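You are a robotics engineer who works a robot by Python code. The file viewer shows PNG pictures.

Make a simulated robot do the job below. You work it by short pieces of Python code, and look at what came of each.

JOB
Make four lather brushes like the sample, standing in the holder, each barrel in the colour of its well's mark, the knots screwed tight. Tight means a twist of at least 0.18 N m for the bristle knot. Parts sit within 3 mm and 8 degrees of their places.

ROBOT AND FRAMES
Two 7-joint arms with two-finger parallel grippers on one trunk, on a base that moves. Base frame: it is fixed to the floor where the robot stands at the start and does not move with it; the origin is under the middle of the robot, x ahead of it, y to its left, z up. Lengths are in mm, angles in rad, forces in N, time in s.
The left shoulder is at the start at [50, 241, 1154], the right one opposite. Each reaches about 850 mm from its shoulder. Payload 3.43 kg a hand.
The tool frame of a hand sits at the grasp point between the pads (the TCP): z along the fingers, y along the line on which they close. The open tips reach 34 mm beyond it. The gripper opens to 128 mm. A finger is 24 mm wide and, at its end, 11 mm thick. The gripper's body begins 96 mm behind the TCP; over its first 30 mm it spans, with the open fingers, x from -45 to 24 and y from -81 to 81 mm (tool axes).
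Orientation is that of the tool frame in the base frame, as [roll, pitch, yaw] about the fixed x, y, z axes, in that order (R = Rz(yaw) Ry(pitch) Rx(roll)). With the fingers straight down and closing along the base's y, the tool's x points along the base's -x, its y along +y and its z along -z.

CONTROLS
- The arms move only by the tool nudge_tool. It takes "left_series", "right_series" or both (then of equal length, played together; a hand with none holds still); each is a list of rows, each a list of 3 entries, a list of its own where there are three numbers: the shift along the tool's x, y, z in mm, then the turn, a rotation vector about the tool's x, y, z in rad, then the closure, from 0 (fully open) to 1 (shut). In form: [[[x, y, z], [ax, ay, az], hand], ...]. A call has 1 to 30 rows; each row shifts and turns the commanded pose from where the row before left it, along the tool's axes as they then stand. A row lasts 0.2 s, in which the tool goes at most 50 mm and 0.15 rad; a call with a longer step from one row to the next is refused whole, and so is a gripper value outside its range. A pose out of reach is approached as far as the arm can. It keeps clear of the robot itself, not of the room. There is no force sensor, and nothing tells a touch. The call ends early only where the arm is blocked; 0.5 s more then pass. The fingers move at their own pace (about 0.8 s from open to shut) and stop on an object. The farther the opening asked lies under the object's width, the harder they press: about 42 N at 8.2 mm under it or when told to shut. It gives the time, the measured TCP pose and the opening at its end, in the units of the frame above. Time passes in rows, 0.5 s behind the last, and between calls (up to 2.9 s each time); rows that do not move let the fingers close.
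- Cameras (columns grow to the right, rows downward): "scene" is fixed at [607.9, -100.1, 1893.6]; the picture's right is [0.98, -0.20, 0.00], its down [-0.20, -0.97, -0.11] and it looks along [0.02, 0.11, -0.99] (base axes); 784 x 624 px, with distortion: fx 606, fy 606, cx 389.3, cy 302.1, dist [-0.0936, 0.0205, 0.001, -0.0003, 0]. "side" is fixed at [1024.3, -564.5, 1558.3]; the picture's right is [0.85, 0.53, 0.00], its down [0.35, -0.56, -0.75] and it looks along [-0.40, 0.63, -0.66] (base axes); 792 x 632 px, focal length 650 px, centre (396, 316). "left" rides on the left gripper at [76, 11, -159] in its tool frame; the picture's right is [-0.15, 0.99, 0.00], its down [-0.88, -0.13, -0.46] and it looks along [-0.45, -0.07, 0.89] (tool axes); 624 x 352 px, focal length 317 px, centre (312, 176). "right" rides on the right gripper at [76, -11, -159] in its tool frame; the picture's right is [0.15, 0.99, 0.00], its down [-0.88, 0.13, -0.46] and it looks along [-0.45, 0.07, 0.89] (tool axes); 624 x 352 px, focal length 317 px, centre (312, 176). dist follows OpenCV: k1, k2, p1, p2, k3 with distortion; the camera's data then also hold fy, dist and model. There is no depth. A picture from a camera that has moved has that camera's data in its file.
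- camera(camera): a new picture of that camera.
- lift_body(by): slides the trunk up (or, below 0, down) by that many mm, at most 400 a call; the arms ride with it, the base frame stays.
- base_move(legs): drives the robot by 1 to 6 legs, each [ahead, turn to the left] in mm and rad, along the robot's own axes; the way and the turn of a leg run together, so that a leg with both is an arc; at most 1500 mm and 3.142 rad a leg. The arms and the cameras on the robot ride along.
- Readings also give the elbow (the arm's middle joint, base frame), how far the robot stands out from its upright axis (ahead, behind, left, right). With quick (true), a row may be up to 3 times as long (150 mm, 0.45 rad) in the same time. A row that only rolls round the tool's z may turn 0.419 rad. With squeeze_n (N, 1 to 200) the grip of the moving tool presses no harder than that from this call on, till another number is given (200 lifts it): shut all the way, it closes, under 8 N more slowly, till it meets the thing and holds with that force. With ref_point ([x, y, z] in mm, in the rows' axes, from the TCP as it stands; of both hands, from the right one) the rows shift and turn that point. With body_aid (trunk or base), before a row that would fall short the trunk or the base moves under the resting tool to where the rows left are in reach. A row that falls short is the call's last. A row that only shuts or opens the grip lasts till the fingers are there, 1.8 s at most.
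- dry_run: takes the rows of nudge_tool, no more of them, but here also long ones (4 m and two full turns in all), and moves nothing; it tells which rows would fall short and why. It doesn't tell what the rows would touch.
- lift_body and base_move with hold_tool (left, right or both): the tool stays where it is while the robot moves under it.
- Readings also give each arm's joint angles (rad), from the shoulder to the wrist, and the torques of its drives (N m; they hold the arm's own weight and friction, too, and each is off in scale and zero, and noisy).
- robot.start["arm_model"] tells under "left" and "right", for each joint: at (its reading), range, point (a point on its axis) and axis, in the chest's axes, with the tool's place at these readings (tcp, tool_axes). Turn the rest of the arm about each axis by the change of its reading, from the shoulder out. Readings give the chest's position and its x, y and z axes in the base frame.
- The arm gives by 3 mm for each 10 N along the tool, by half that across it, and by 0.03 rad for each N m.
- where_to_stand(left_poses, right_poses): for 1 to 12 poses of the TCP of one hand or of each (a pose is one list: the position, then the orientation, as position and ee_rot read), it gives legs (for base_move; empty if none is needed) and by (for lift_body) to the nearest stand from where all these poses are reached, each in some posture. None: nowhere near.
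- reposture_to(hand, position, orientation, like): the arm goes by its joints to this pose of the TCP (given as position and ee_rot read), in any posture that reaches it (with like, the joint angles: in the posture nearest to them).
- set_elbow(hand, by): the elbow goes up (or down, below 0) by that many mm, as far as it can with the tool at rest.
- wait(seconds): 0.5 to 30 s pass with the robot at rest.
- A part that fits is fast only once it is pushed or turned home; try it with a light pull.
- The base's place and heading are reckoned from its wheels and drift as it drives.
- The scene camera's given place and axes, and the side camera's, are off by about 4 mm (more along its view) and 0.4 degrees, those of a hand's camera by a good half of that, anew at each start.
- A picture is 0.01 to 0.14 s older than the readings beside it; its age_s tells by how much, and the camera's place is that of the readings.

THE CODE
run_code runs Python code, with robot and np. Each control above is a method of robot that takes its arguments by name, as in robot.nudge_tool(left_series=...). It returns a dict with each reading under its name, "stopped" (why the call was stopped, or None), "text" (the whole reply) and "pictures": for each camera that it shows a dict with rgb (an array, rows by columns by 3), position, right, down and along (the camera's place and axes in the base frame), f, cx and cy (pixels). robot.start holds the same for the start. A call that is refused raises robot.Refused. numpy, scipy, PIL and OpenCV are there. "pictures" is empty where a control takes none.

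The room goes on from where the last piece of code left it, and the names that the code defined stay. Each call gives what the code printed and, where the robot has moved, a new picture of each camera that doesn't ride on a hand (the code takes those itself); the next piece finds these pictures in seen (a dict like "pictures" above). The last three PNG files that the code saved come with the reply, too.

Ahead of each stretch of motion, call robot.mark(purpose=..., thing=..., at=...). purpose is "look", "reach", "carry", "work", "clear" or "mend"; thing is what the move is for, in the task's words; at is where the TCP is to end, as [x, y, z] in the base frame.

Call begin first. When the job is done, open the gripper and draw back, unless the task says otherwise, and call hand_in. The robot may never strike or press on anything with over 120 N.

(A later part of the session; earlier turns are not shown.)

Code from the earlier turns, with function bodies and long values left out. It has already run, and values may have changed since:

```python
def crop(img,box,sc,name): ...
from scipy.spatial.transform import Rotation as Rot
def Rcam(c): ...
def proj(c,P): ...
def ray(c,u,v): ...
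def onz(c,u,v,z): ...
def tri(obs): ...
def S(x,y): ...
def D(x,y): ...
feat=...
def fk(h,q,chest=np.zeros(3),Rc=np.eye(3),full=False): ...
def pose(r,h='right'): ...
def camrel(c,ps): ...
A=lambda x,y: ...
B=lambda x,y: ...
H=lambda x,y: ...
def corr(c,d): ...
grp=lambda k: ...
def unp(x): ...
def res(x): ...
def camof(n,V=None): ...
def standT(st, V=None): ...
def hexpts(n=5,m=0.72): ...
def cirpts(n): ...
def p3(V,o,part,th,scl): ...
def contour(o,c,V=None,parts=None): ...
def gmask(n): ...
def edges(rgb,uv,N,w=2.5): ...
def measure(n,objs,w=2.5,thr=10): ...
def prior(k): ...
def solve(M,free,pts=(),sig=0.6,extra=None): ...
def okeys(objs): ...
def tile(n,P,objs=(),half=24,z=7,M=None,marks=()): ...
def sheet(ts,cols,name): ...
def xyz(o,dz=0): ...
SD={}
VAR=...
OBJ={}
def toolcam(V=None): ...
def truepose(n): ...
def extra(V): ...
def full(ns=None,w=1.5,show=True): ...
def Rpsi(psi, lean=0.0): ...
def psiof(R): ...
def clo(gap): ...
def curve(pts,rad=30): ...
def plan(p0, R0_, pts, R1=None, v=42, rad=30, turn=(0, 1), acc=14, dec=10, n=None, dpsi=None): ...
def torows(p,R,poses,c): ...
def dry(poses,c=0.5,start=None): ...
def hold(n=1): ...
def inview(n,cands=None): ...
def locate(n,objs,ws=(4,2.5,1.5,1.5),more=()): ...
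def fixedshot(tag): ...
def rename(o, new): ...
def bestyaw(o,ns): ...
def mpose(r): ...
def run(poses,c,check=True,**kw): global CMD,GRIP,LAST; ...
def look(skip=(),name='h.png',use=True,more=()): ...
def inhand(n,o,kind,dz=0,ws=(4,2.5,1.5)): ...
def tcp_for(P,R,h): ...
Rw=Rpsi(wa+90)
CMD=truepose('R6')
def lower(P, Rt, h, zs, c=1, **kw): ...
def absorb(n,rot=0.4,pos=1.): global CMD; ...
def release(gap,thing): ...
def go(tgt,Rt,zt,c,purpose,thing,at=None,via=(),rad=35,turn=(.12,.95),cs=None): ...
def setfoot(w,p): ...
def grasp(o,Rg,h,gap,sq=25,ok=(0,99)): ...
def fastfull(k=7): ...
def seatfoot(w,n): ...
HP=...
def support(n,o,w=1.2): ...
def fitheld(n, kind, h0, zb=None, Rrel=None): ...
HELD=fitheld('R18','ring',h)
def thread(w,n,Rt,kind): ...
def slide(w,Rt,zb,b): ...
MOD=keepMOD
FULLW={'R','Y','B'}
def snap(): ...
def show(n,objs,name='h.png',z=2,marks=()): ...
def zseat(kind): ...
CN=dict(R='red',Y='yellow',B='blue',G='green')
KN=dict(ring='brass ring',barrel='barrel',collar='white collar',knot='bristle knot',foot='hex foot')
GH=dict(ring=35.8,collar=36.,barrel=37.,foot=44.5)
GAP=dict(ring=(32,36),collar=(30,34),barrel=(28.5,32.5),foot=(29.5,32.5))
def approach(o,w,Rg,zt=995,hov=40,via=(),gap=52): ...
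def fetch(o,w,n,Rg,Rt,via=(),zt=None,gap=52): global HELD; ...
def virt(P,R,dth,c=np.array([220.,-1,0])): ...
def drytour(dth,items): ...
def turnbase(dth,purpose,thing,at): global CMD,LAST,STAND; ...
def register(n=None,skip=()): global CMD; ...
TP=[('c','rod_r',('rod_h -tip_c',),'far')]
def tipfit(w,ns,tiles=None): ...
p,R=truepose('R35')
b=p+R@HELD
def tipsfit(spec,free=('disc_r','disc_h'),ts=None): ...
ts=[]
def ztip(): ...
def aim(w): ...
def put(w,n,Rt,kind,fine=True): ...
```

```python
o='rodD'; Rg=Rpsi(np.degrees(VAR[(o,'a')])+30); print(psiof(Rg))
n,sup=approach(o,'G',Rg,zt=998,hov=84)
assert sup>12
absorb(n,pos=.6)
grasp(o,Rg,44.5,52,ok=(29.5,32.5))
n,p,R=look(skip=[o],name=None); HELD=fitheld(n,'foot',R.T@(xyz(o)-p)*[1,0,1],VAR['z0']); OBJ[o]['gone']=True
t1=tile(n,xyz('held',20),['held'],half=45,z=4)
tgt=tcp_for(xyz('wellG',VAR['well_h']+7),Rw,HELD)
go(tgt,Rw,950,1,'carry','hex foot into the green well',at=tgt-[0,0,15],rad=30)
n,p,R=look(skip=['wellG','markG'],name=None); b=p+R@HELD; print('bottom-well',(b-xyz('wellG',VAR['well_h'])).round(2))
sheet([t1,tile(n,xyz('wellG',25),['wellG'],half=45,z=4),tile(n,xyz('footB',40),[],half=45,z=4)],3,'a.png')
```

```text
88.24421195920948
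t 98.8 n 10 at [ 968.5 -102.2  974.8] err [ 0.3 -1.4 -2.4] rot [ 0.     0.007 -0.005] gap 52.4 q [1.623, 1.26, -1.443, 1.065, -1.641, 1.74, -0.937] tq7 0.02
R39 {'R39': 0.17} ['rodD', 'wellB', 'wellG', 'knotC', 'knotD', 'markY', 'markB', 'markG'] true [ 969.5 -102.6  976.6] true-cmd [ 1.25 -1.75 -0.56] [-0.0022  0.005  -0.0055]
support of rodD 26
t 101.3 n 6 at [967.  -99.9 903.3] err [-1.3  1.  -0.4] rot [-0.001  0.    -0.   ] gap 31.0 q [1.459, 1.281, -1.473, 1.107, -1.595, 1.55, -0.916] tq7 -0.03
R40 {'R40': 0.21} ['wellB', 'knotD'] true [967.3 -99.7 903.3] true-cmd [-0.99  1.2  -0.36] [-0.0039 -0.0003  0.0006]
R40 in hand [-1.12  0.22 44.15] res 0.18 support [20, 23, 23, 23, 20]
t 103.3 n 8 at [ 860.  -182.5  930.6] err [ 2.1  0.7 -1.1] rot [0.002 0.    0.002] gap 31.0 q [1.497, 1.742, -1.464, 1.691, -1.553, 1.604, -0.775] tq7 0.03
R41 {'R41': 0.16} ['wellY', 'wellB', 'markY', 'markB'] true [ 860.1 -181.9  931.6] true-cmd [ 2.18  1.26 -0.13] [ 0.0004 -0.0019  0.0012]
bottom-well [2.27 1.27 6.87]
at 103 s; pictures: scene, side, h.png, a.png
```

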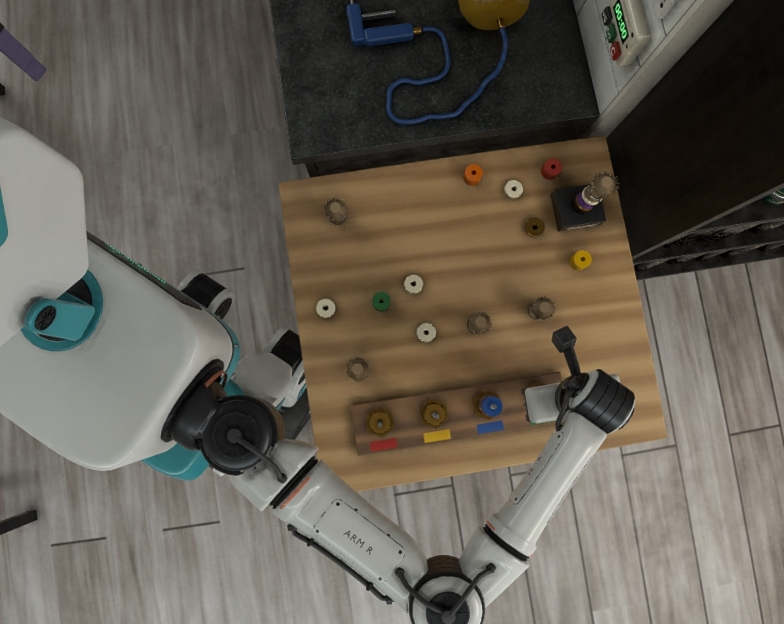

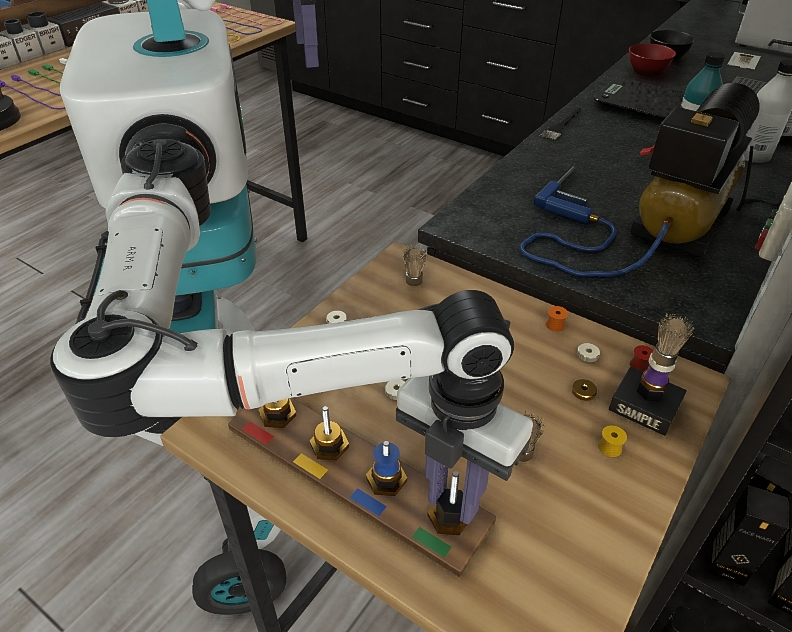

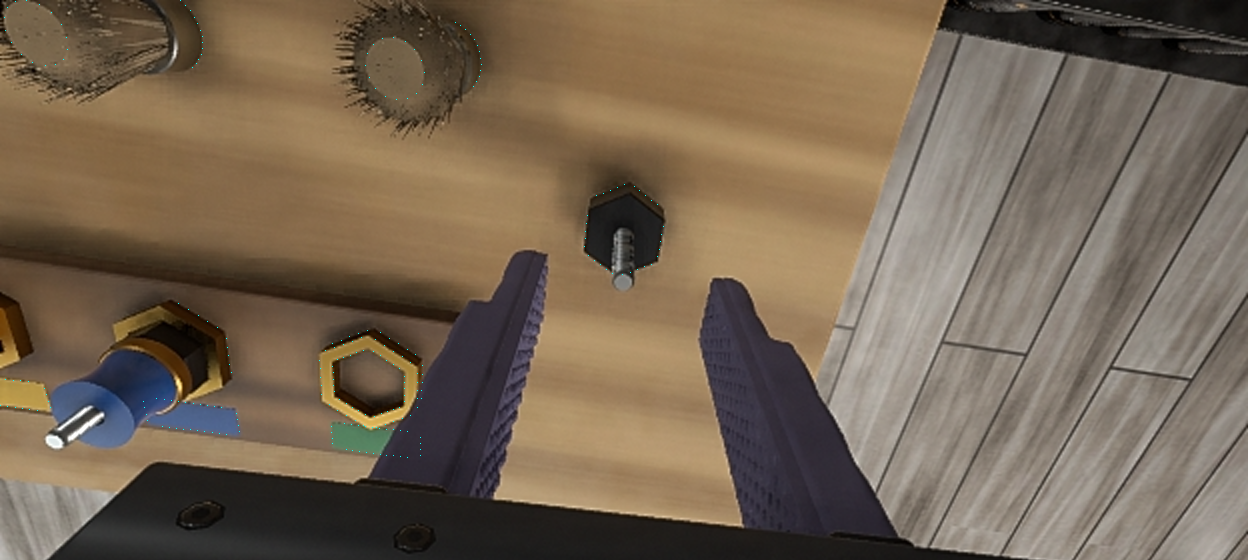

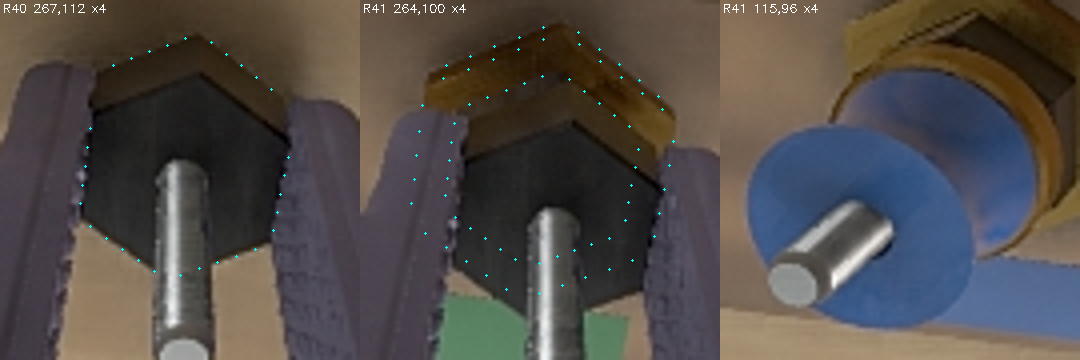

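```python
absorb(n,pos=.9); zr=VAR['z0']+VAR['well_h']; zf=VAR['z0']+VAR['board_h']
lower(xyz('wellG'),Rw,HELD,[zr+4.5,zr+2.5])
n,p,R=look(skip=['wellG','markG'],name=None); print('bottom-well',(p+R@HELD-xyz('wellG',VAR['well_h'])).round(2)); absorb(n,pos=.8)
lower(xyz('wellG'),Rw,HELD,[zr+1,zr-1,zr-4.5,zf+.3])
n,p,R=look(skip=['wellG','markG'],name=None); b=p+R@HELD; print('bottom',(b-xyz('wellG',VAR['board_h'])).round(2)); assert b[2]-zf<1.8
absorb(n,pos=.5); setfoot('G',b); OBJ['footG']['gone']=True; OBJ['wellG']['gone']=False; FULLW.add('G')
release(52,'hex foot in the green well')
Rg=Rpsi(185)
n,sup=approach('ringD','G',Rg,zt=998,hov=45)
```

```text
t 104.0 n 2 at [ 857.2 -183.6  926.8] err [-0.8 -0.4 -0.4] rot [-0.  0.  0.] gap 31.0 q [1.489, 1.751, -1.473, 1.7, -1.553, 1.585, -0.775] tq7 -0.05
R42 {'R42': 0.17} ['wellY', 'wellB', 'markY', 'markB'] true [ 858.2 -183.4  926.3] true-cmd [ 0.27 -0.26 -0.92] [-0.0012 -0.0016  0.0008]
bottom-well [ 0.35 -0.31  1.58]
t 105.1 n 4 at [ 856.2 -183.2  917.7] err [-1.7  0.   0.4] rot [ 0.002 -0.003 -0.001] gap 31.0 q [1.475, 1.756, -1.489, 1.71, -1.557, 1.553, -0.768] tq7 0.02
R43 {'R43': 0.25} ['wellY', 'wellB', 'markY', 'markB'] true [ 856.8 -182.7  917.6] true-cmd [-1.07  0.46  0.23] [-0.0006 -0.0053  0.002 ]
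bottom [-0.84  0.44  0.53]
t 105.9 n 1 at [ 855.2 -182.1  917.5] err [-2.2  0.8  0.1] rot [ 0.001  0.003 -0.001] gap 52.1 q [1.473, 1.754, -1.489, 1.709, -1.553, 1.553, -0.768] tq7 -0.03
t 109.8 n 17 at [919.8 101.  939.1] err [-1.4 -0.6  0.9] rot [ 0.001  0.002 -0.003] gap 52.1 q [1.538, 0.881, -1.438, 1.077, -1.639, 1.655, -2.236] tq7 -0.05
R44 {'R44': 0.17} ['collarD', 'ringD', 'orange', 'yellow', 'knotD'] true [919.5 100.9 939.3] true-cmd [-1.64 -0.66  1.06] [ 0.0018 -0.0002 -0.0021]
support of ringD 36
at 110 s; pictures: scene, side, h.png
```

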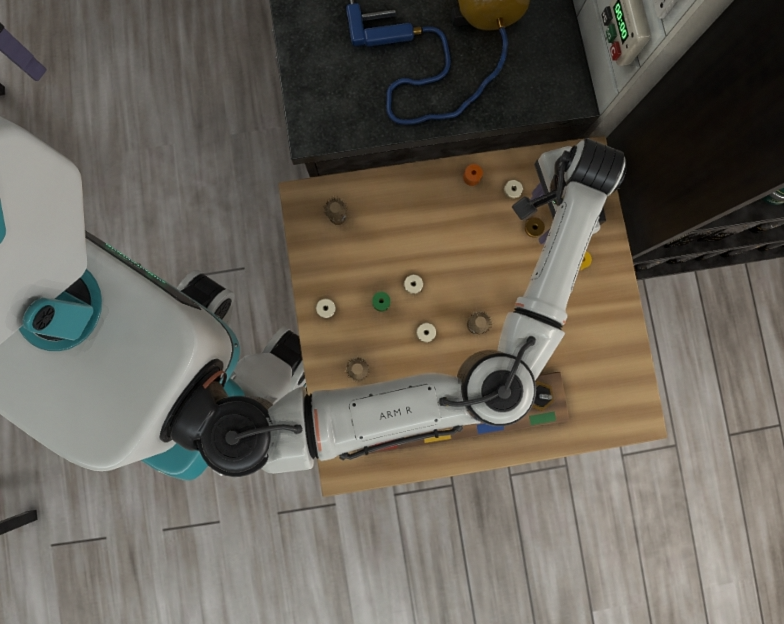

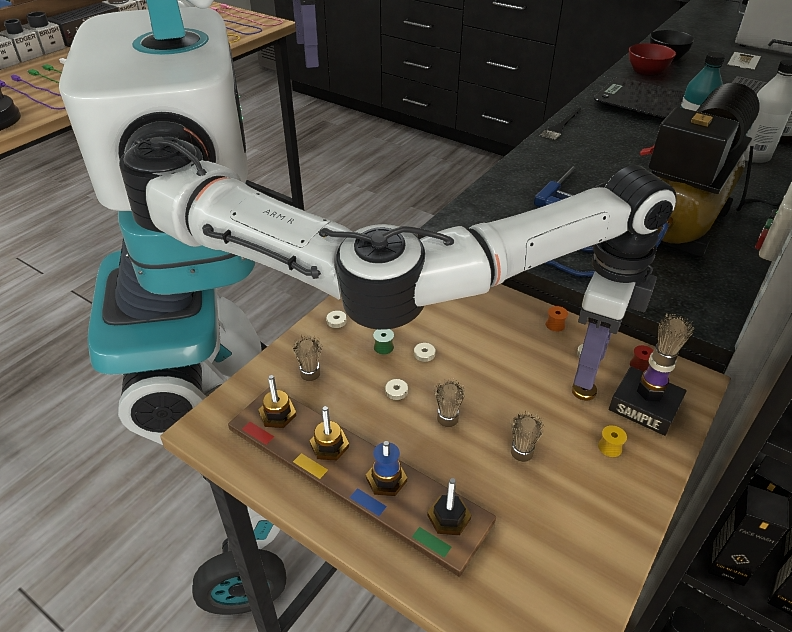

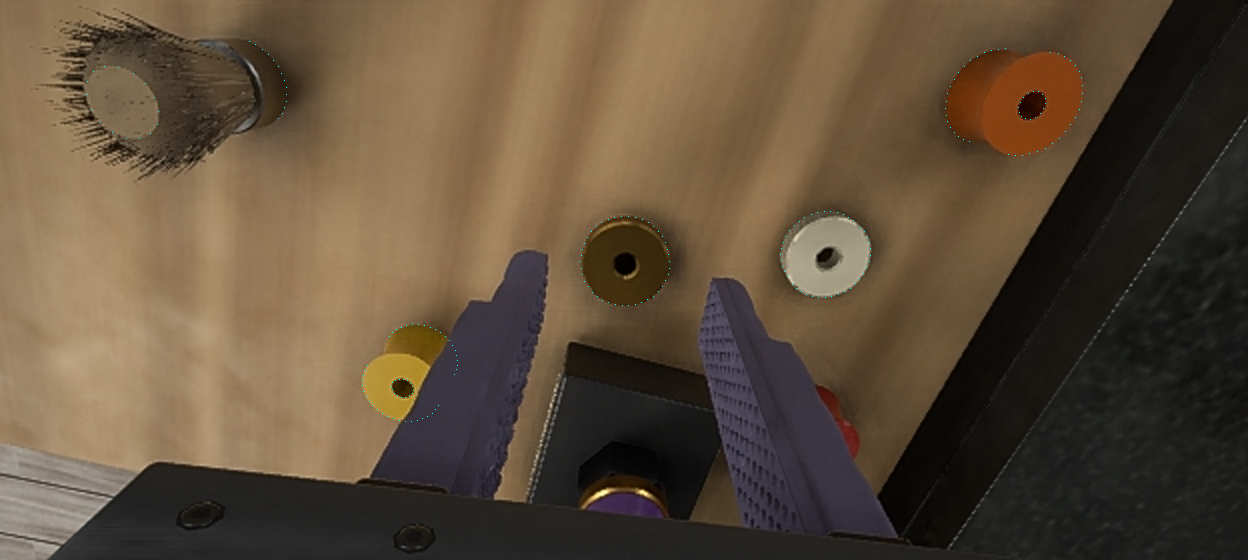

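```python
SAMP,e=tri([(camof('sc0'),*feat['samp'][0]),(camof('sd0'),*feat['samp'][1])]); print(SAMP.round(1),e)
rel=Rg.T@(SAMP-xyz('ringD',35.8)); print(rel.round(1)); assert -rel[0]>45+22+10
n=fetch('ringD','G',n,Rg,Rw)
put('G',n,Rw,'ring',fine=False)
```

```text
[1004.2  120.2 1015.1] [array([ 0.1, -0.1]), array([-0.2,  0. ])]
[ -84.3   11.4 -120.1]
t 112.0 n 5 at [919.7 103.2 894.9] err [-1.5  1.6 -0.1] rot [ 0.001  0.002 -0.003] gap 33.4 q [1.456, 0.878, -1.45, 1.072, -1.649, 1.564, -2.238] tq7 -0.07
R45 {'R45': 0.21} ['collarD', 'orange', 'yellow', 'red', 'knotD'] true [919.6 102.2 894.2] true-cmd [-1.57  0.65 -0.76] [ 0.0015  0.0006 -0.0029]
R45 in hand [-1.48 -0.1  35.04] res 0.41 support [14, 31, 30, 28, 25]
t 115.8 n 17 at [ 856.4 -180.8  989.2] err [-1.1  1.7 -0.4] rot [0.002 0.004 0.   ] gap 33.4 q [1.562, 1.721, -1.333, 1.672, -1.541, 1.799, -0.77] tq7 0.01
R46 {'R46': 0.16} ['wellY', 'wellB', 'markR', 'markY', 'markB'] true [ 857.3 -181.6  989.9] true-cmd [-0.25  0.86  0.25] [0.0008 0.0007 0.0027]
R46 in hand [-1.46  0.12 35.04] res 0.35 support [17, 37, 37, 38, 21]
bottom-tip [-0.06  0.89  8.25]
t 117.3 n 5 at [ 855.9 -182.9  975.2] err [-1.5 -0.5 -0.4] rot [0.004 0.004 0.   ] gap 33.4 q [1.541, 1.737, -1.358, 1.686, -1.541, 1.752, -0.773] tq7 -0.06
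R47 {'R47': 0.17} ['wellY', 'wellB', 'markY', 'markB'] true [ 856.6 -182.9  976.9] true-cmd [-0.8  -0.39  1.31] [ 0.0003 -0.0005  0.0036]
R47 in hand [-1.55  0.09 35.04] res 0.43 support [16, 37, 37, 36, 24]
bottom-tip [-0.78 -0.38 -4.69] shift in hand [-0.08 -0.03 -0.  ]
t 118.8 n 6 at [ 856.2 -182.7  928.8] err [-1.2 -0.2  1. ] rot [ 0.001  0.003 -0.007] gap 33.4 q [1.464, 1.751, -1.443, 1.7, -1.546, 1.588, -0.764] tq7 -0.02
R48 {'R48': 0.21} ['wellY', 'wellB', 'markY', 'markB'] true [ 857.3 -182.   928.9] true-cmd [-0.02  0.46  1.11] [ 0.0006 -0.0001 -0.0057]
bottom-seat [-0.03  0.49  1.11]
t 119.7 n 1 at [ 855.6 -181.7  928.1] err [-1.7  0.6 -0.1] rot [ 0.001  0.003 -0.004] gap 50.3 q [1.463, 1.751, -1.445, 1.702, -1.546, 1.587, -0.764] tq7 0.04
at 120 s; pictures: scene, side, a.png
```

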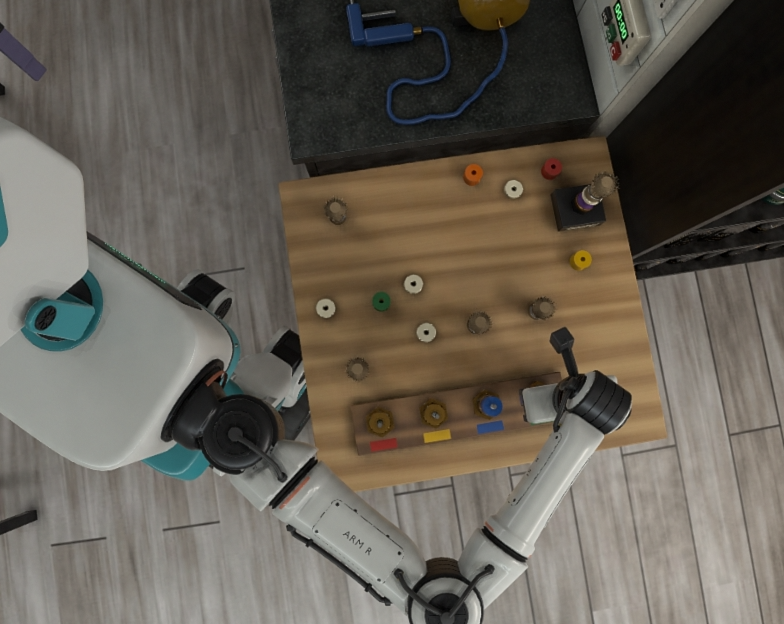

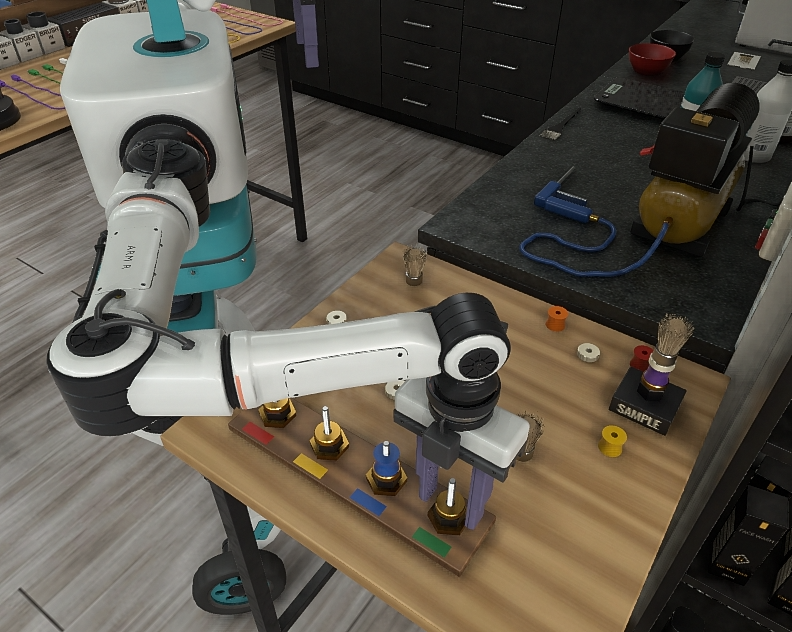

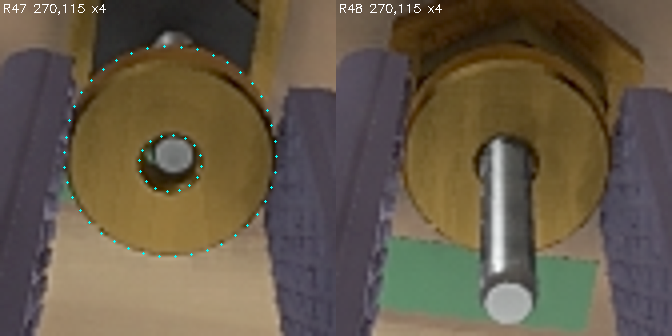

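```python
def topfit(w,ns,rname,z,mode='all',ts=None):
    o='top'; OBJ[o]=dict(kind='tip',parts=[('c',rname,(),mode)],gone=True); VAR[(o,'x')],VAR[(o,'y')]=aim(w); VAR[(o,'z')]=z-VAR['z0']
    for ww in(3,2,1.5,1.2): e=solve(sum([measure(n,[o],ww) for n in ns],[]),okeys([o])+[(o,'z')])
    print(w,rname,'top above model',round(VAR[(o,'z')]+VAR['z0']-z,2),'+-',SD[(o,'z')].round(2),(xyz(o)-xyz('well'+w))[:2].round(2),e)
    if ts is not None: ts+=[tile(n,xyz(o,VAR[(o,'z')]),[o],half=36,z=4) for n in ns[:3]]
fixedshot('4'); ts=[]
topfit('B',['R39','R41','R46','R42','R43','R47','R48','sd4','sc4'],'bar_r',zseat('collar'),ts=ts)
tipsfit(dict(B=['R39','R41','R42','R43','R46','R47','R48'],Y=['R29','R30','R31','R35','R36','R37','R38','R46','R47'],G=['R48']),free=())
sheet(ts,3,'a.png')
Rg=Rpsi(100)
n,sup=approach('yellow','Y',Rg,zt=998,hov=48,gap=48)
```

```text
B bar_r top above model 2.21 +- 0.12 [ 0.76 -0.52] {'R39': 0.21, 'R41': 0.25, 'R42': 0.14, 'R43': 0.13, 'R46': 0.08, 'R47': 0.19, 'R48': 0.21, 'sc4': 0.22, 'sd4': 0.14}
{'R29': 0.15, 'R30': 0.21, 'R31': 0.25, 'R35': 0.17, 'R36': 0.22, 'R37': 0.19, 'R38': 0.21, 'R39': 0.2, 'R41': 0.34, 'R42': 0.12, 'R43': 0.2, 'R46': 0.15, 'R47': 0.35, 'R48': 0.19} {'disc_r': np.float64(2.99), 'disc_h': np.float64(73.73)}
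B [ 0.19 -0.23]
Y [-0.58 -0.32]
G [-0.62  0.49]
t 122.5 n 12 at [985.1  25.2 938.5] err [ 0.7 -1.6 -2.7] rot [-0.003  0.001 -0.007] gap 48.6 q [1.527, 0.902, -1.379, 0.782, -1.703, 1.663, -1.07] tq7 -0.11
R49 {'R49': 0.2} ['yellow', 'knotC', 'knotD'] true [985.7  25.5 939.1] true-cmd [ 1.31 -1.31 -2.11] [-0.0029 -0.0002 -0.0056]
support of yellow 55
at 122 s; pictures: scene, side, a.png, h.png
```

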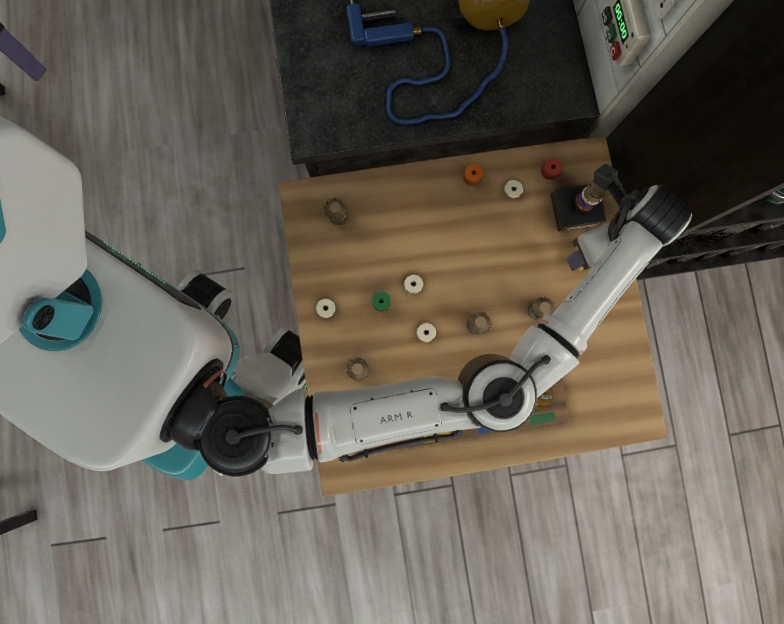

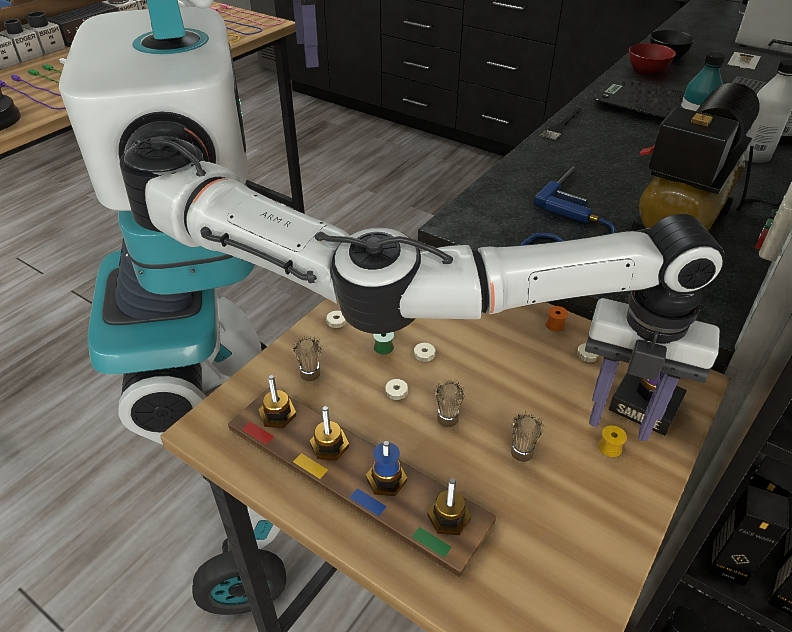

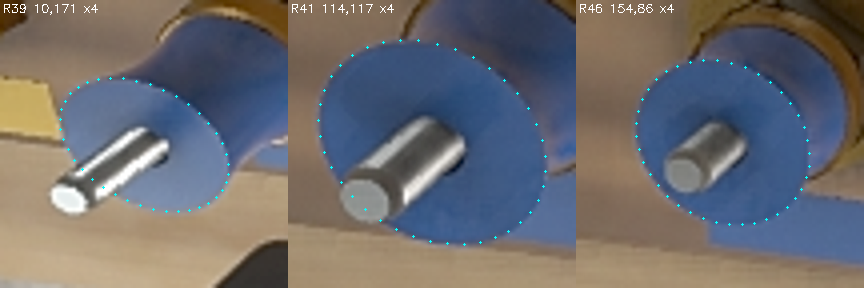

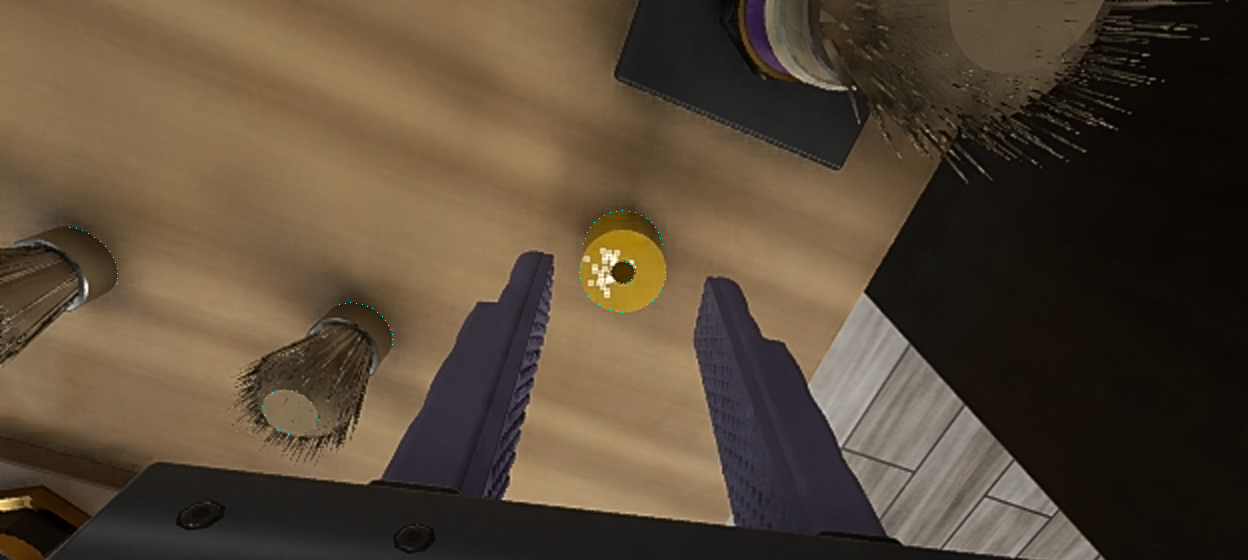

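```python
def zseat(kind): return VAR['z0']+dict(ring=34.2,barrel=43.2,collar=69.4,knot=79.2)[kind]
n=fetch('yellow','Y',n,Rg,Rw,gap=48)
put('Y',n,Rw,'barrel')
```

```text
t 124.6 n 5 at [983.9  28.4 896.5] err [-0.5  1.7  0.3] rot [-0.     0.001  0.003] gap 30.6 q [1.44, 0.895, -1.381, 0.778, -1.691, 1.576, -1.075] tq7 0.03
R50 {'R50': 0.37} ['knotD'] true [984.4  27.7 894.7] true-cmd [-0.01  0.89 -1.54] [-0.0014 -0.0015  0.004 ]
R50 in hand [-0.86  0.1  35.46] res 0.2 support [50, 50, 50, 50, 50]
t 127.8 n 14 at [ 676.4 -174.9  989.6] err [-1.   0.1 -0.5] rot [ 0.002  0.002 -0.001] gap 30.5 q [1.517, 2.117, -1.23, 2.386, -1.332, 1.747, -0.429] tq7 -0.04
R51 {'R51': 0.13} ['wellR', 'wellB', 'wellG', 'markR', 'markB', 'markG'] true [ 676.5 -174.3  990. ] true-cmd [-0.95  0.77 -0.06] [ 0.0038 -0.      0.0013]
R51 in hand [-0.87  0.09 35.47] res 0.19 support [47, 47, 47, 47, 47]
bottom-tip [-0.96  0.9   7.93]
t 128.4 n 2 at [ 676.8 -175.5  983.8] err [-0.6 -0.5 -0.8] rot [ 0.     0.002 -0.001] gap 30.5 q [1.511, 2.124, -1.253, 2.388, -1.351, 1.726, -0.438] tq7 0.05
R52 {'R52': 0.12} ['wellR', 'wellB', 'wellG', 'markR', 'markB', 'markG'] true [ 677.6 -175.2  983.8] true-cmd [ 0.17 -0.13 -0.82] [0.0034 0.0007 0.0006]
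bottom-tip [ 0.14 -0.01  1.68]
t 129.5 n 4 at [ 675.7 -176.2  976.9] err [-1.7 -1.2  0.8] rot [0.    0.002 0.001] gap 30.5 q [1.504, 2.136, -1.278, 2.398, -1.368, 1.703, -0.443] tq7 0.09
R53 {'R53': 0.17} ['wellR', 'wellB', 'wellG', 'markR', 'markB', 'markG'] true [ 676.3 -175.9  976.3] true-cmd [-1.15 -0.85  0.22] [0.0001 0.002  0.0005]
R53 in hand [-0.8   0.12 35.47] res 0.17 support [49, 49, 49, 49, 49]
bottom-tip [-1.23 -0.85 -5.78] shift in hand [0.06 0.03 0.  ]
t 130.7 n 5 at [ 678.  -174.6  939.5] err [0.6 0.4 1.6] rot [ 0.     0.002 -0.001] gap 30.5 q [1.459, 2.149, -1.408, 2.414, -1.477, 1.569, -0.456] tq7 -0.03
R54 {'R54': 0.17} ['wellR', 'wellB', 'wellG', 'markR', 'markB', 'markG'] true [ 677.8 -175.6  939.4] true-cmd [ 0.38 -0.57  1.59] [0.001  0.0005 0.0016]
bottom-seat [ 0.36 -0.53  1.58]
t 131.5 n 1 at [ 676.7 -175.2  938. ] err [-0.9  0.  -0.5] rot [-0.     0.002  0.001] gap 49.8 q [1.457, 2.149, -1.412, 2.414, -1.48, 1.567, -0.456] tq7 -0.06
at 132 s; pictures: scene, side, a.png
```

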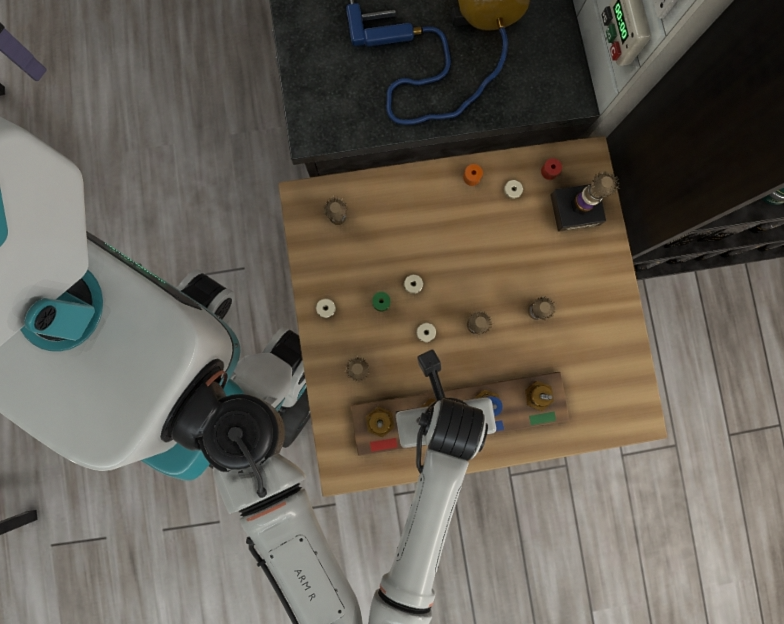

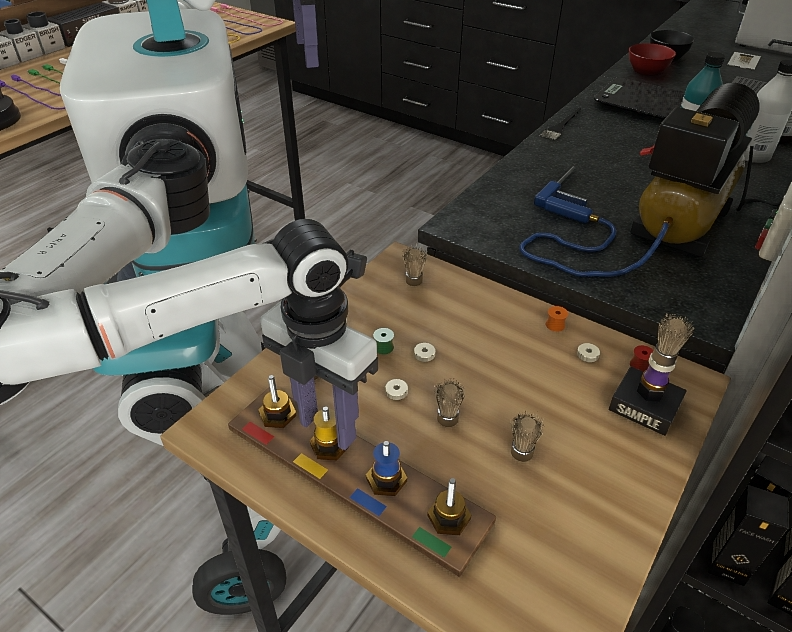

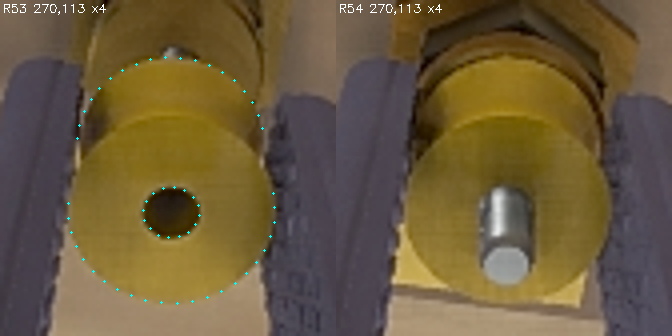

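```python
Rg=Rpsi(115); print((Rg.T@(SAMP-xyz('collarD',36))).round())
n,sup=approach('collarD','B',Rg,zt=998,hov=45,gap=48)
assert sup>20
tipsfit(dict(B=['R51','R52','R53','R54','R46','R47','R48'],G=['R51','R52','R53'],R=['R51','R52','R53','R54']),free=())
n=fetch('collarD','B',n,Rg,Rw,gap=48)
put('B',n,Rw,'collar',fine=False)
```

```text
[ -95.   70. -120.]
t 135.2 n 16 at [903.7 177.4 939.3] err [3.2 1.1 1.1] rot [ 0.002  0.002 -0.   ] gap 47.5 q [1.496, 0.653, -1.314, 0.899, -1.745, 1.698, -0.981] tq7 -0.01
R55 {'R55': 0.18} ['collarD', 'orange', 'red'] true [902.7 177.3 938.4] true-cmd [2.22 0.97 0.16] [ 0.0041  0.0014 -0.0005]
support of collarD 31
{'R46': 0.25, 'R47': 0.39, 'R48': 0.17, 'R51': 0.32, 'R52': 0.29, 'R53': 0.33, 'R54': 0.22} {'disc_r': np.float64(2.99), 'disc_h': np.float64(73.73)}
B [ 0.34 -0.23]
G [-0.3   0.07]
R [-0.11  0.49]
t 137.6 n 5 at [900.4 175.6 895.1] err [-0.  -0.7 -0.1] rot [ 0.002  0.002 -0.   ] gap 31.6 q [1.419, 0.667, -1.325, 0.922, -1.754, 1.618, -0.969] tq7 -0.04
R56 {'R56': 0.21} ['orange', 'red'] true [900.5 175.5 894.7] true-cmd [ 0.08 -0.76 -0.51] [ 0.0015  0.0024 -0.003 ]
R56 in hand [ 0.68 -0.07 35.5 ] res 0.51 support [20, 40, 40, 40, 40]
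t 141.0 n 15 at [ 766.2 -183.2  991.5] err [-2.1 -2.4  1.4] rot [-0.005 -0.002 -0.003] gap 31.6 q [1.491, 1.941, -1.279, 2.056, -1.447, 1.752, -0.592] tq7 -0.07
R57 {'R57': 0.14} ['wellR', 'wellY', 'wellG', 'markR', 'markY', 'markG'] true [ 767.7 -182.6  990.8] true-cmd [-0.61 -1.72  0.7 ] [-0.0088 -0.0021 -0.0017]
R57 in hand [ 0.63  0.18 35.49] res 0.62 support [22, 31, 29, 30, 27]
bottom-tip [-0.29 -2.09  8.71]
t 142.3 n 5 at [ 766.2 -177.1  975.1] err [-1.9  3.7 -1. ] rot [ 0.001  0.    -0.004] gap 31.6 q [1.473, 1.95, -1.318, 2.073, -1.461, 1.693, -0.586] tq7 0.02
R58 {'R58': 0.16} ['wellR', 'wellY', 'wellG', 'markR', 'markY', 'markG'] true [ 766.6 -178.3  976.1] true-cmd [-1.52  2.53  0.04] [-0.0005 -0.0039 -0.001 ]
R58 in hand [ 0.68  0.5  35.49] res 0.72 support [18, 29, 30, 30, 24]
bottom-tip [-1.38  2.51 -5.96] shift in hand [0.05 0.32 0.  ]
t 143.4 n 3 at [ 767.6 -180.6  966. ] err [-0.5  0.2  1.9] rot [ 0.005  0.003 -0.003] gap 31.6 q [1.459, 1.957, -1.347, 2.068, -1.471, 1.655, -0.6] tq7 -0.03
R59 {'R59': 0.24} ['wellR', 'wellY', 'wellG', 'markR', 'markY', 'markG'] true [ 767.8 -180.8  963.9] true-cmd [-0.35 -0.04 -0.21] [ 0.0015  0.005  -0.0019]
bottom-seat [-0.53  0.02 -0.21]
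t 144.1 n 1 at [ 767.9 -180.9  962.1] err [-0.1 -0.1 -1.9] rot [ 0.005  0.003 -0.002] gap 49.8 q [1.457, 1.957, -1.349, 2.07, -1.471, 1.651, -0.6] tq7 -0.03
at 144 s; pictures: scene, side, h.png, a.png
```

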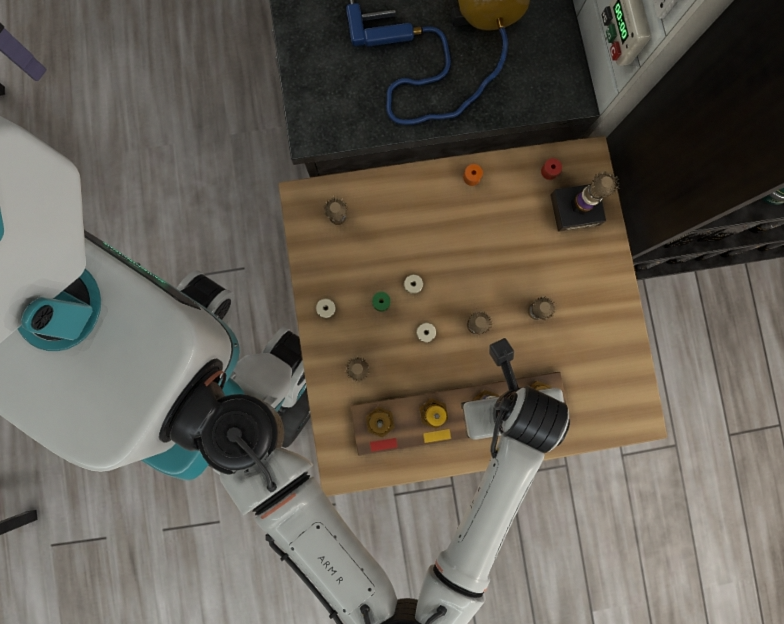

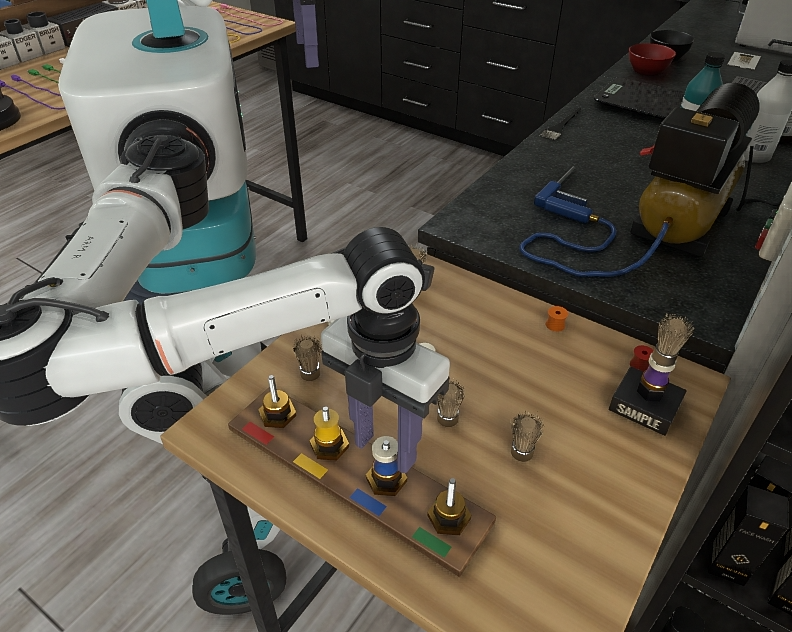

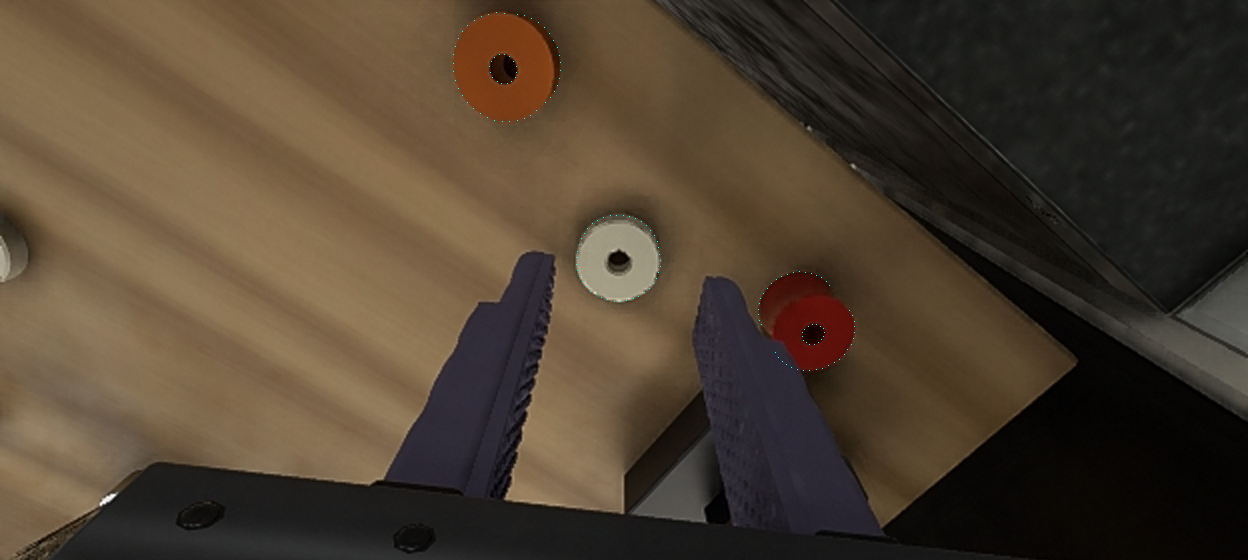

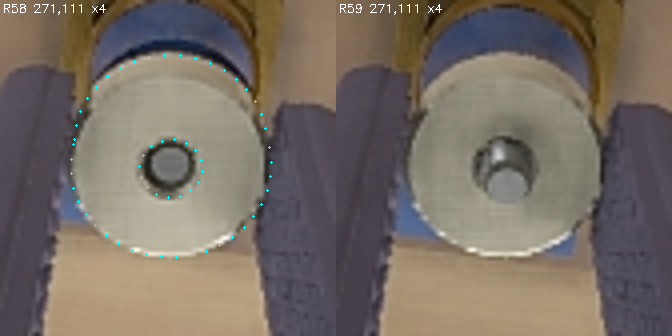

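```python
def absorb(n,rot=0.4,pos=1.):
    # the wrist's play tilts the hand at random: take over only a share of that part of the error
    global CMD
    p,R=truepose(n); rv=Rot.from_matrix(R@CMD[1].T).as_rotvec()
    CMD=(CMD[0]+pos*(p-CMD[0]),Rot.from_rotvec(rot*rv).as_matrix()@CMD[1])
def absorb1(n):
    global CMD
    p,R=truepose(n); rv=Rot.from_matrix(R@CMD[1].T).as_rotvec(); e=p-CMD[0]; ew=np.cross(rv,[0,0,-200.])
    CMD=(CMD[0]+.75*(e-.6*ew),Rot.from_rotvec(.3*rv).as_matrix()@CMD[1])
GH['knot']=37.5; GAP['knot']=(25,42); HP['knot']=MOD['knot']
Rg=Rpsi(140)
n,sup=approach('knotD','B',Rg,zt=1000,hov=70,gap=60)
sheet([tile(n,xyz('knotD',30),['knotD'],half=55,z=5)],1,'a.png')
```

```text
t 146.6 n 10 at [889.4 -41.8 961.1] err [-0.5  1.2 -2.1] rot [-0.001  0.002  0.004] gap 59.9 q [1.37, 1.33, -1.197, 1.508, -1.628, 1.747, -1.485] tq7 0.07
R60 {'R60': 0.33} ['wellB', 'wellG', 'knotD', 'markB', 'markG'] true [889.9 -42.3 961.3] true-cmd [-0.06  0.71 -1.88] [-0.0021  0.0003  0.004 ]
support of knotD 24
at 147 s; pictures: scene, side, h.png, a.png
```

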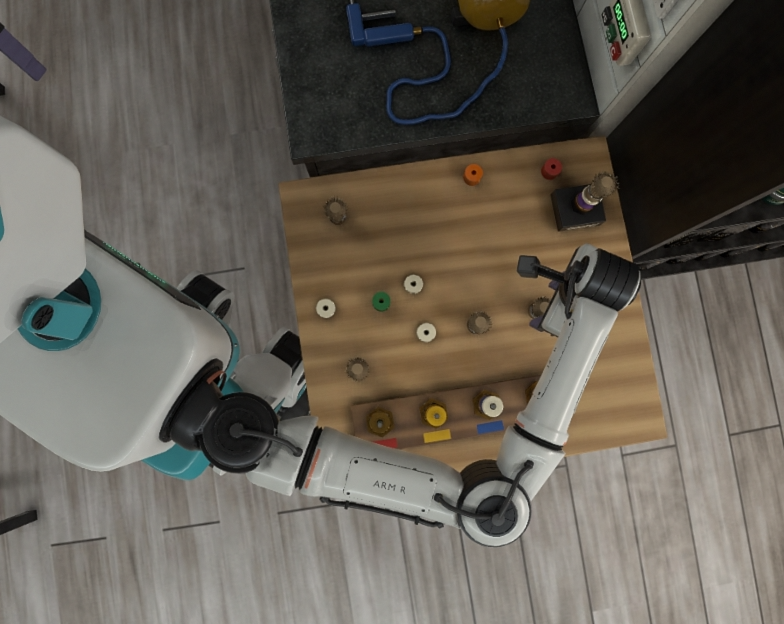

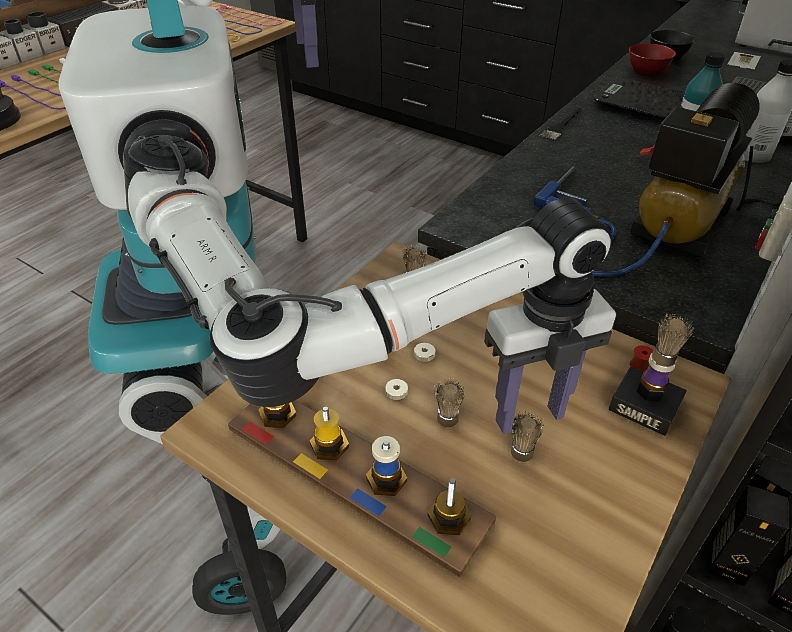

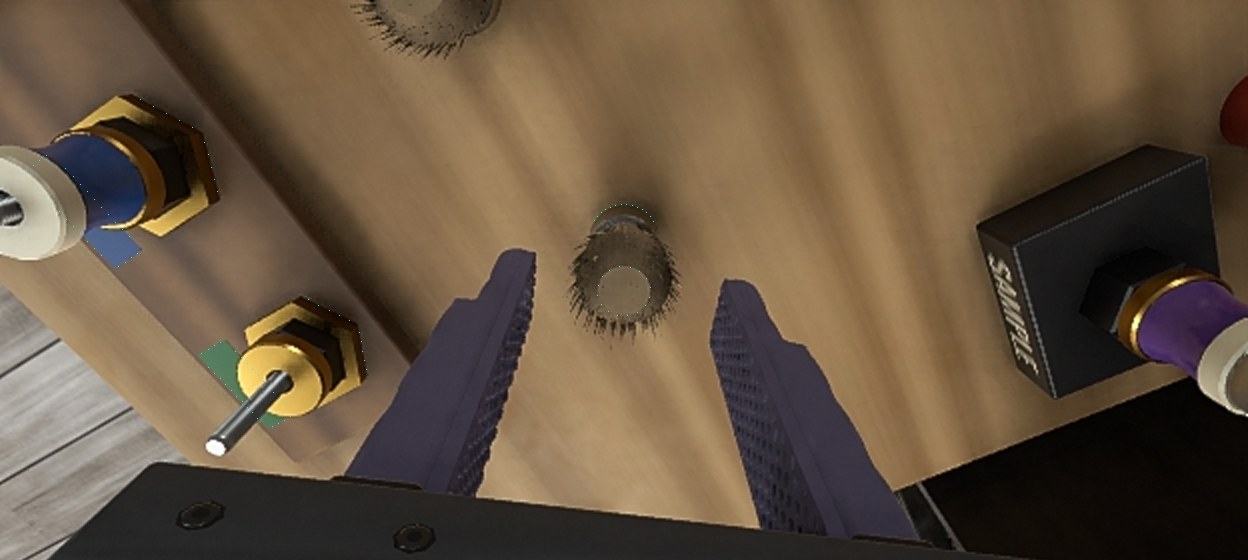

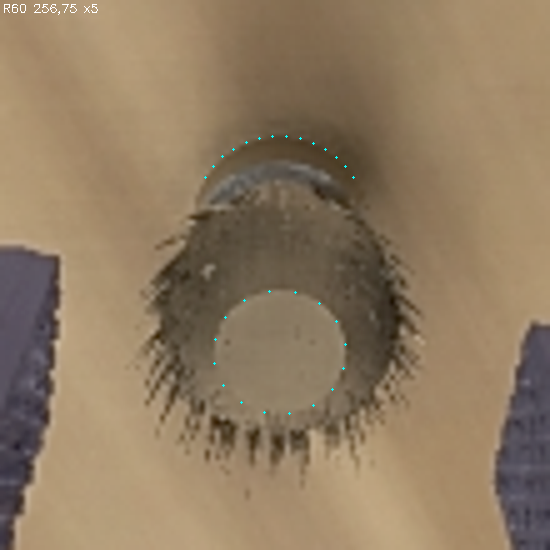

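```python
absorb(n,pos=.6)
o='knotD'; grasp(o,Rg,37.5,60,sq=18,ok=(20,45))
n,p,R=look(skip=[o]); HELD=fitheld(n,'knot',R.T@(xyz(o)-p)*[1,0,1],VAR['z0']); OBJ[o]['gone']=True
fixedshot('5')
sheet([tile(n,xyz('held',30),['held'],half=55,z=5),tile('sd5',xyz('held',30),['held'],half=55,z=5)],2,'a.png')
```

```text
t 149.7 n 6 at [888.  -43.8 898. ] err [-2.  -0.8  1.3] rot [0.002 0.001 0.002] gap 37.5 q [1.241, 1.342, -1.246, 1.517, -1.642, 1.573, -1.485] tq7 0.0
R61 {'R61': 0.18} ['wellB', 'wellG'] true [889.  -43.8 897.6] true-cmd [-0.96 -0.81  0.95] [-0.0007  0.0014  0.0038]
R61 in hand [-0.04  0.21 38.45] res 0.22 support [4, 18, 18, 18, 18]
at 150 s; pictures: scene, side, h.png, a.png
```

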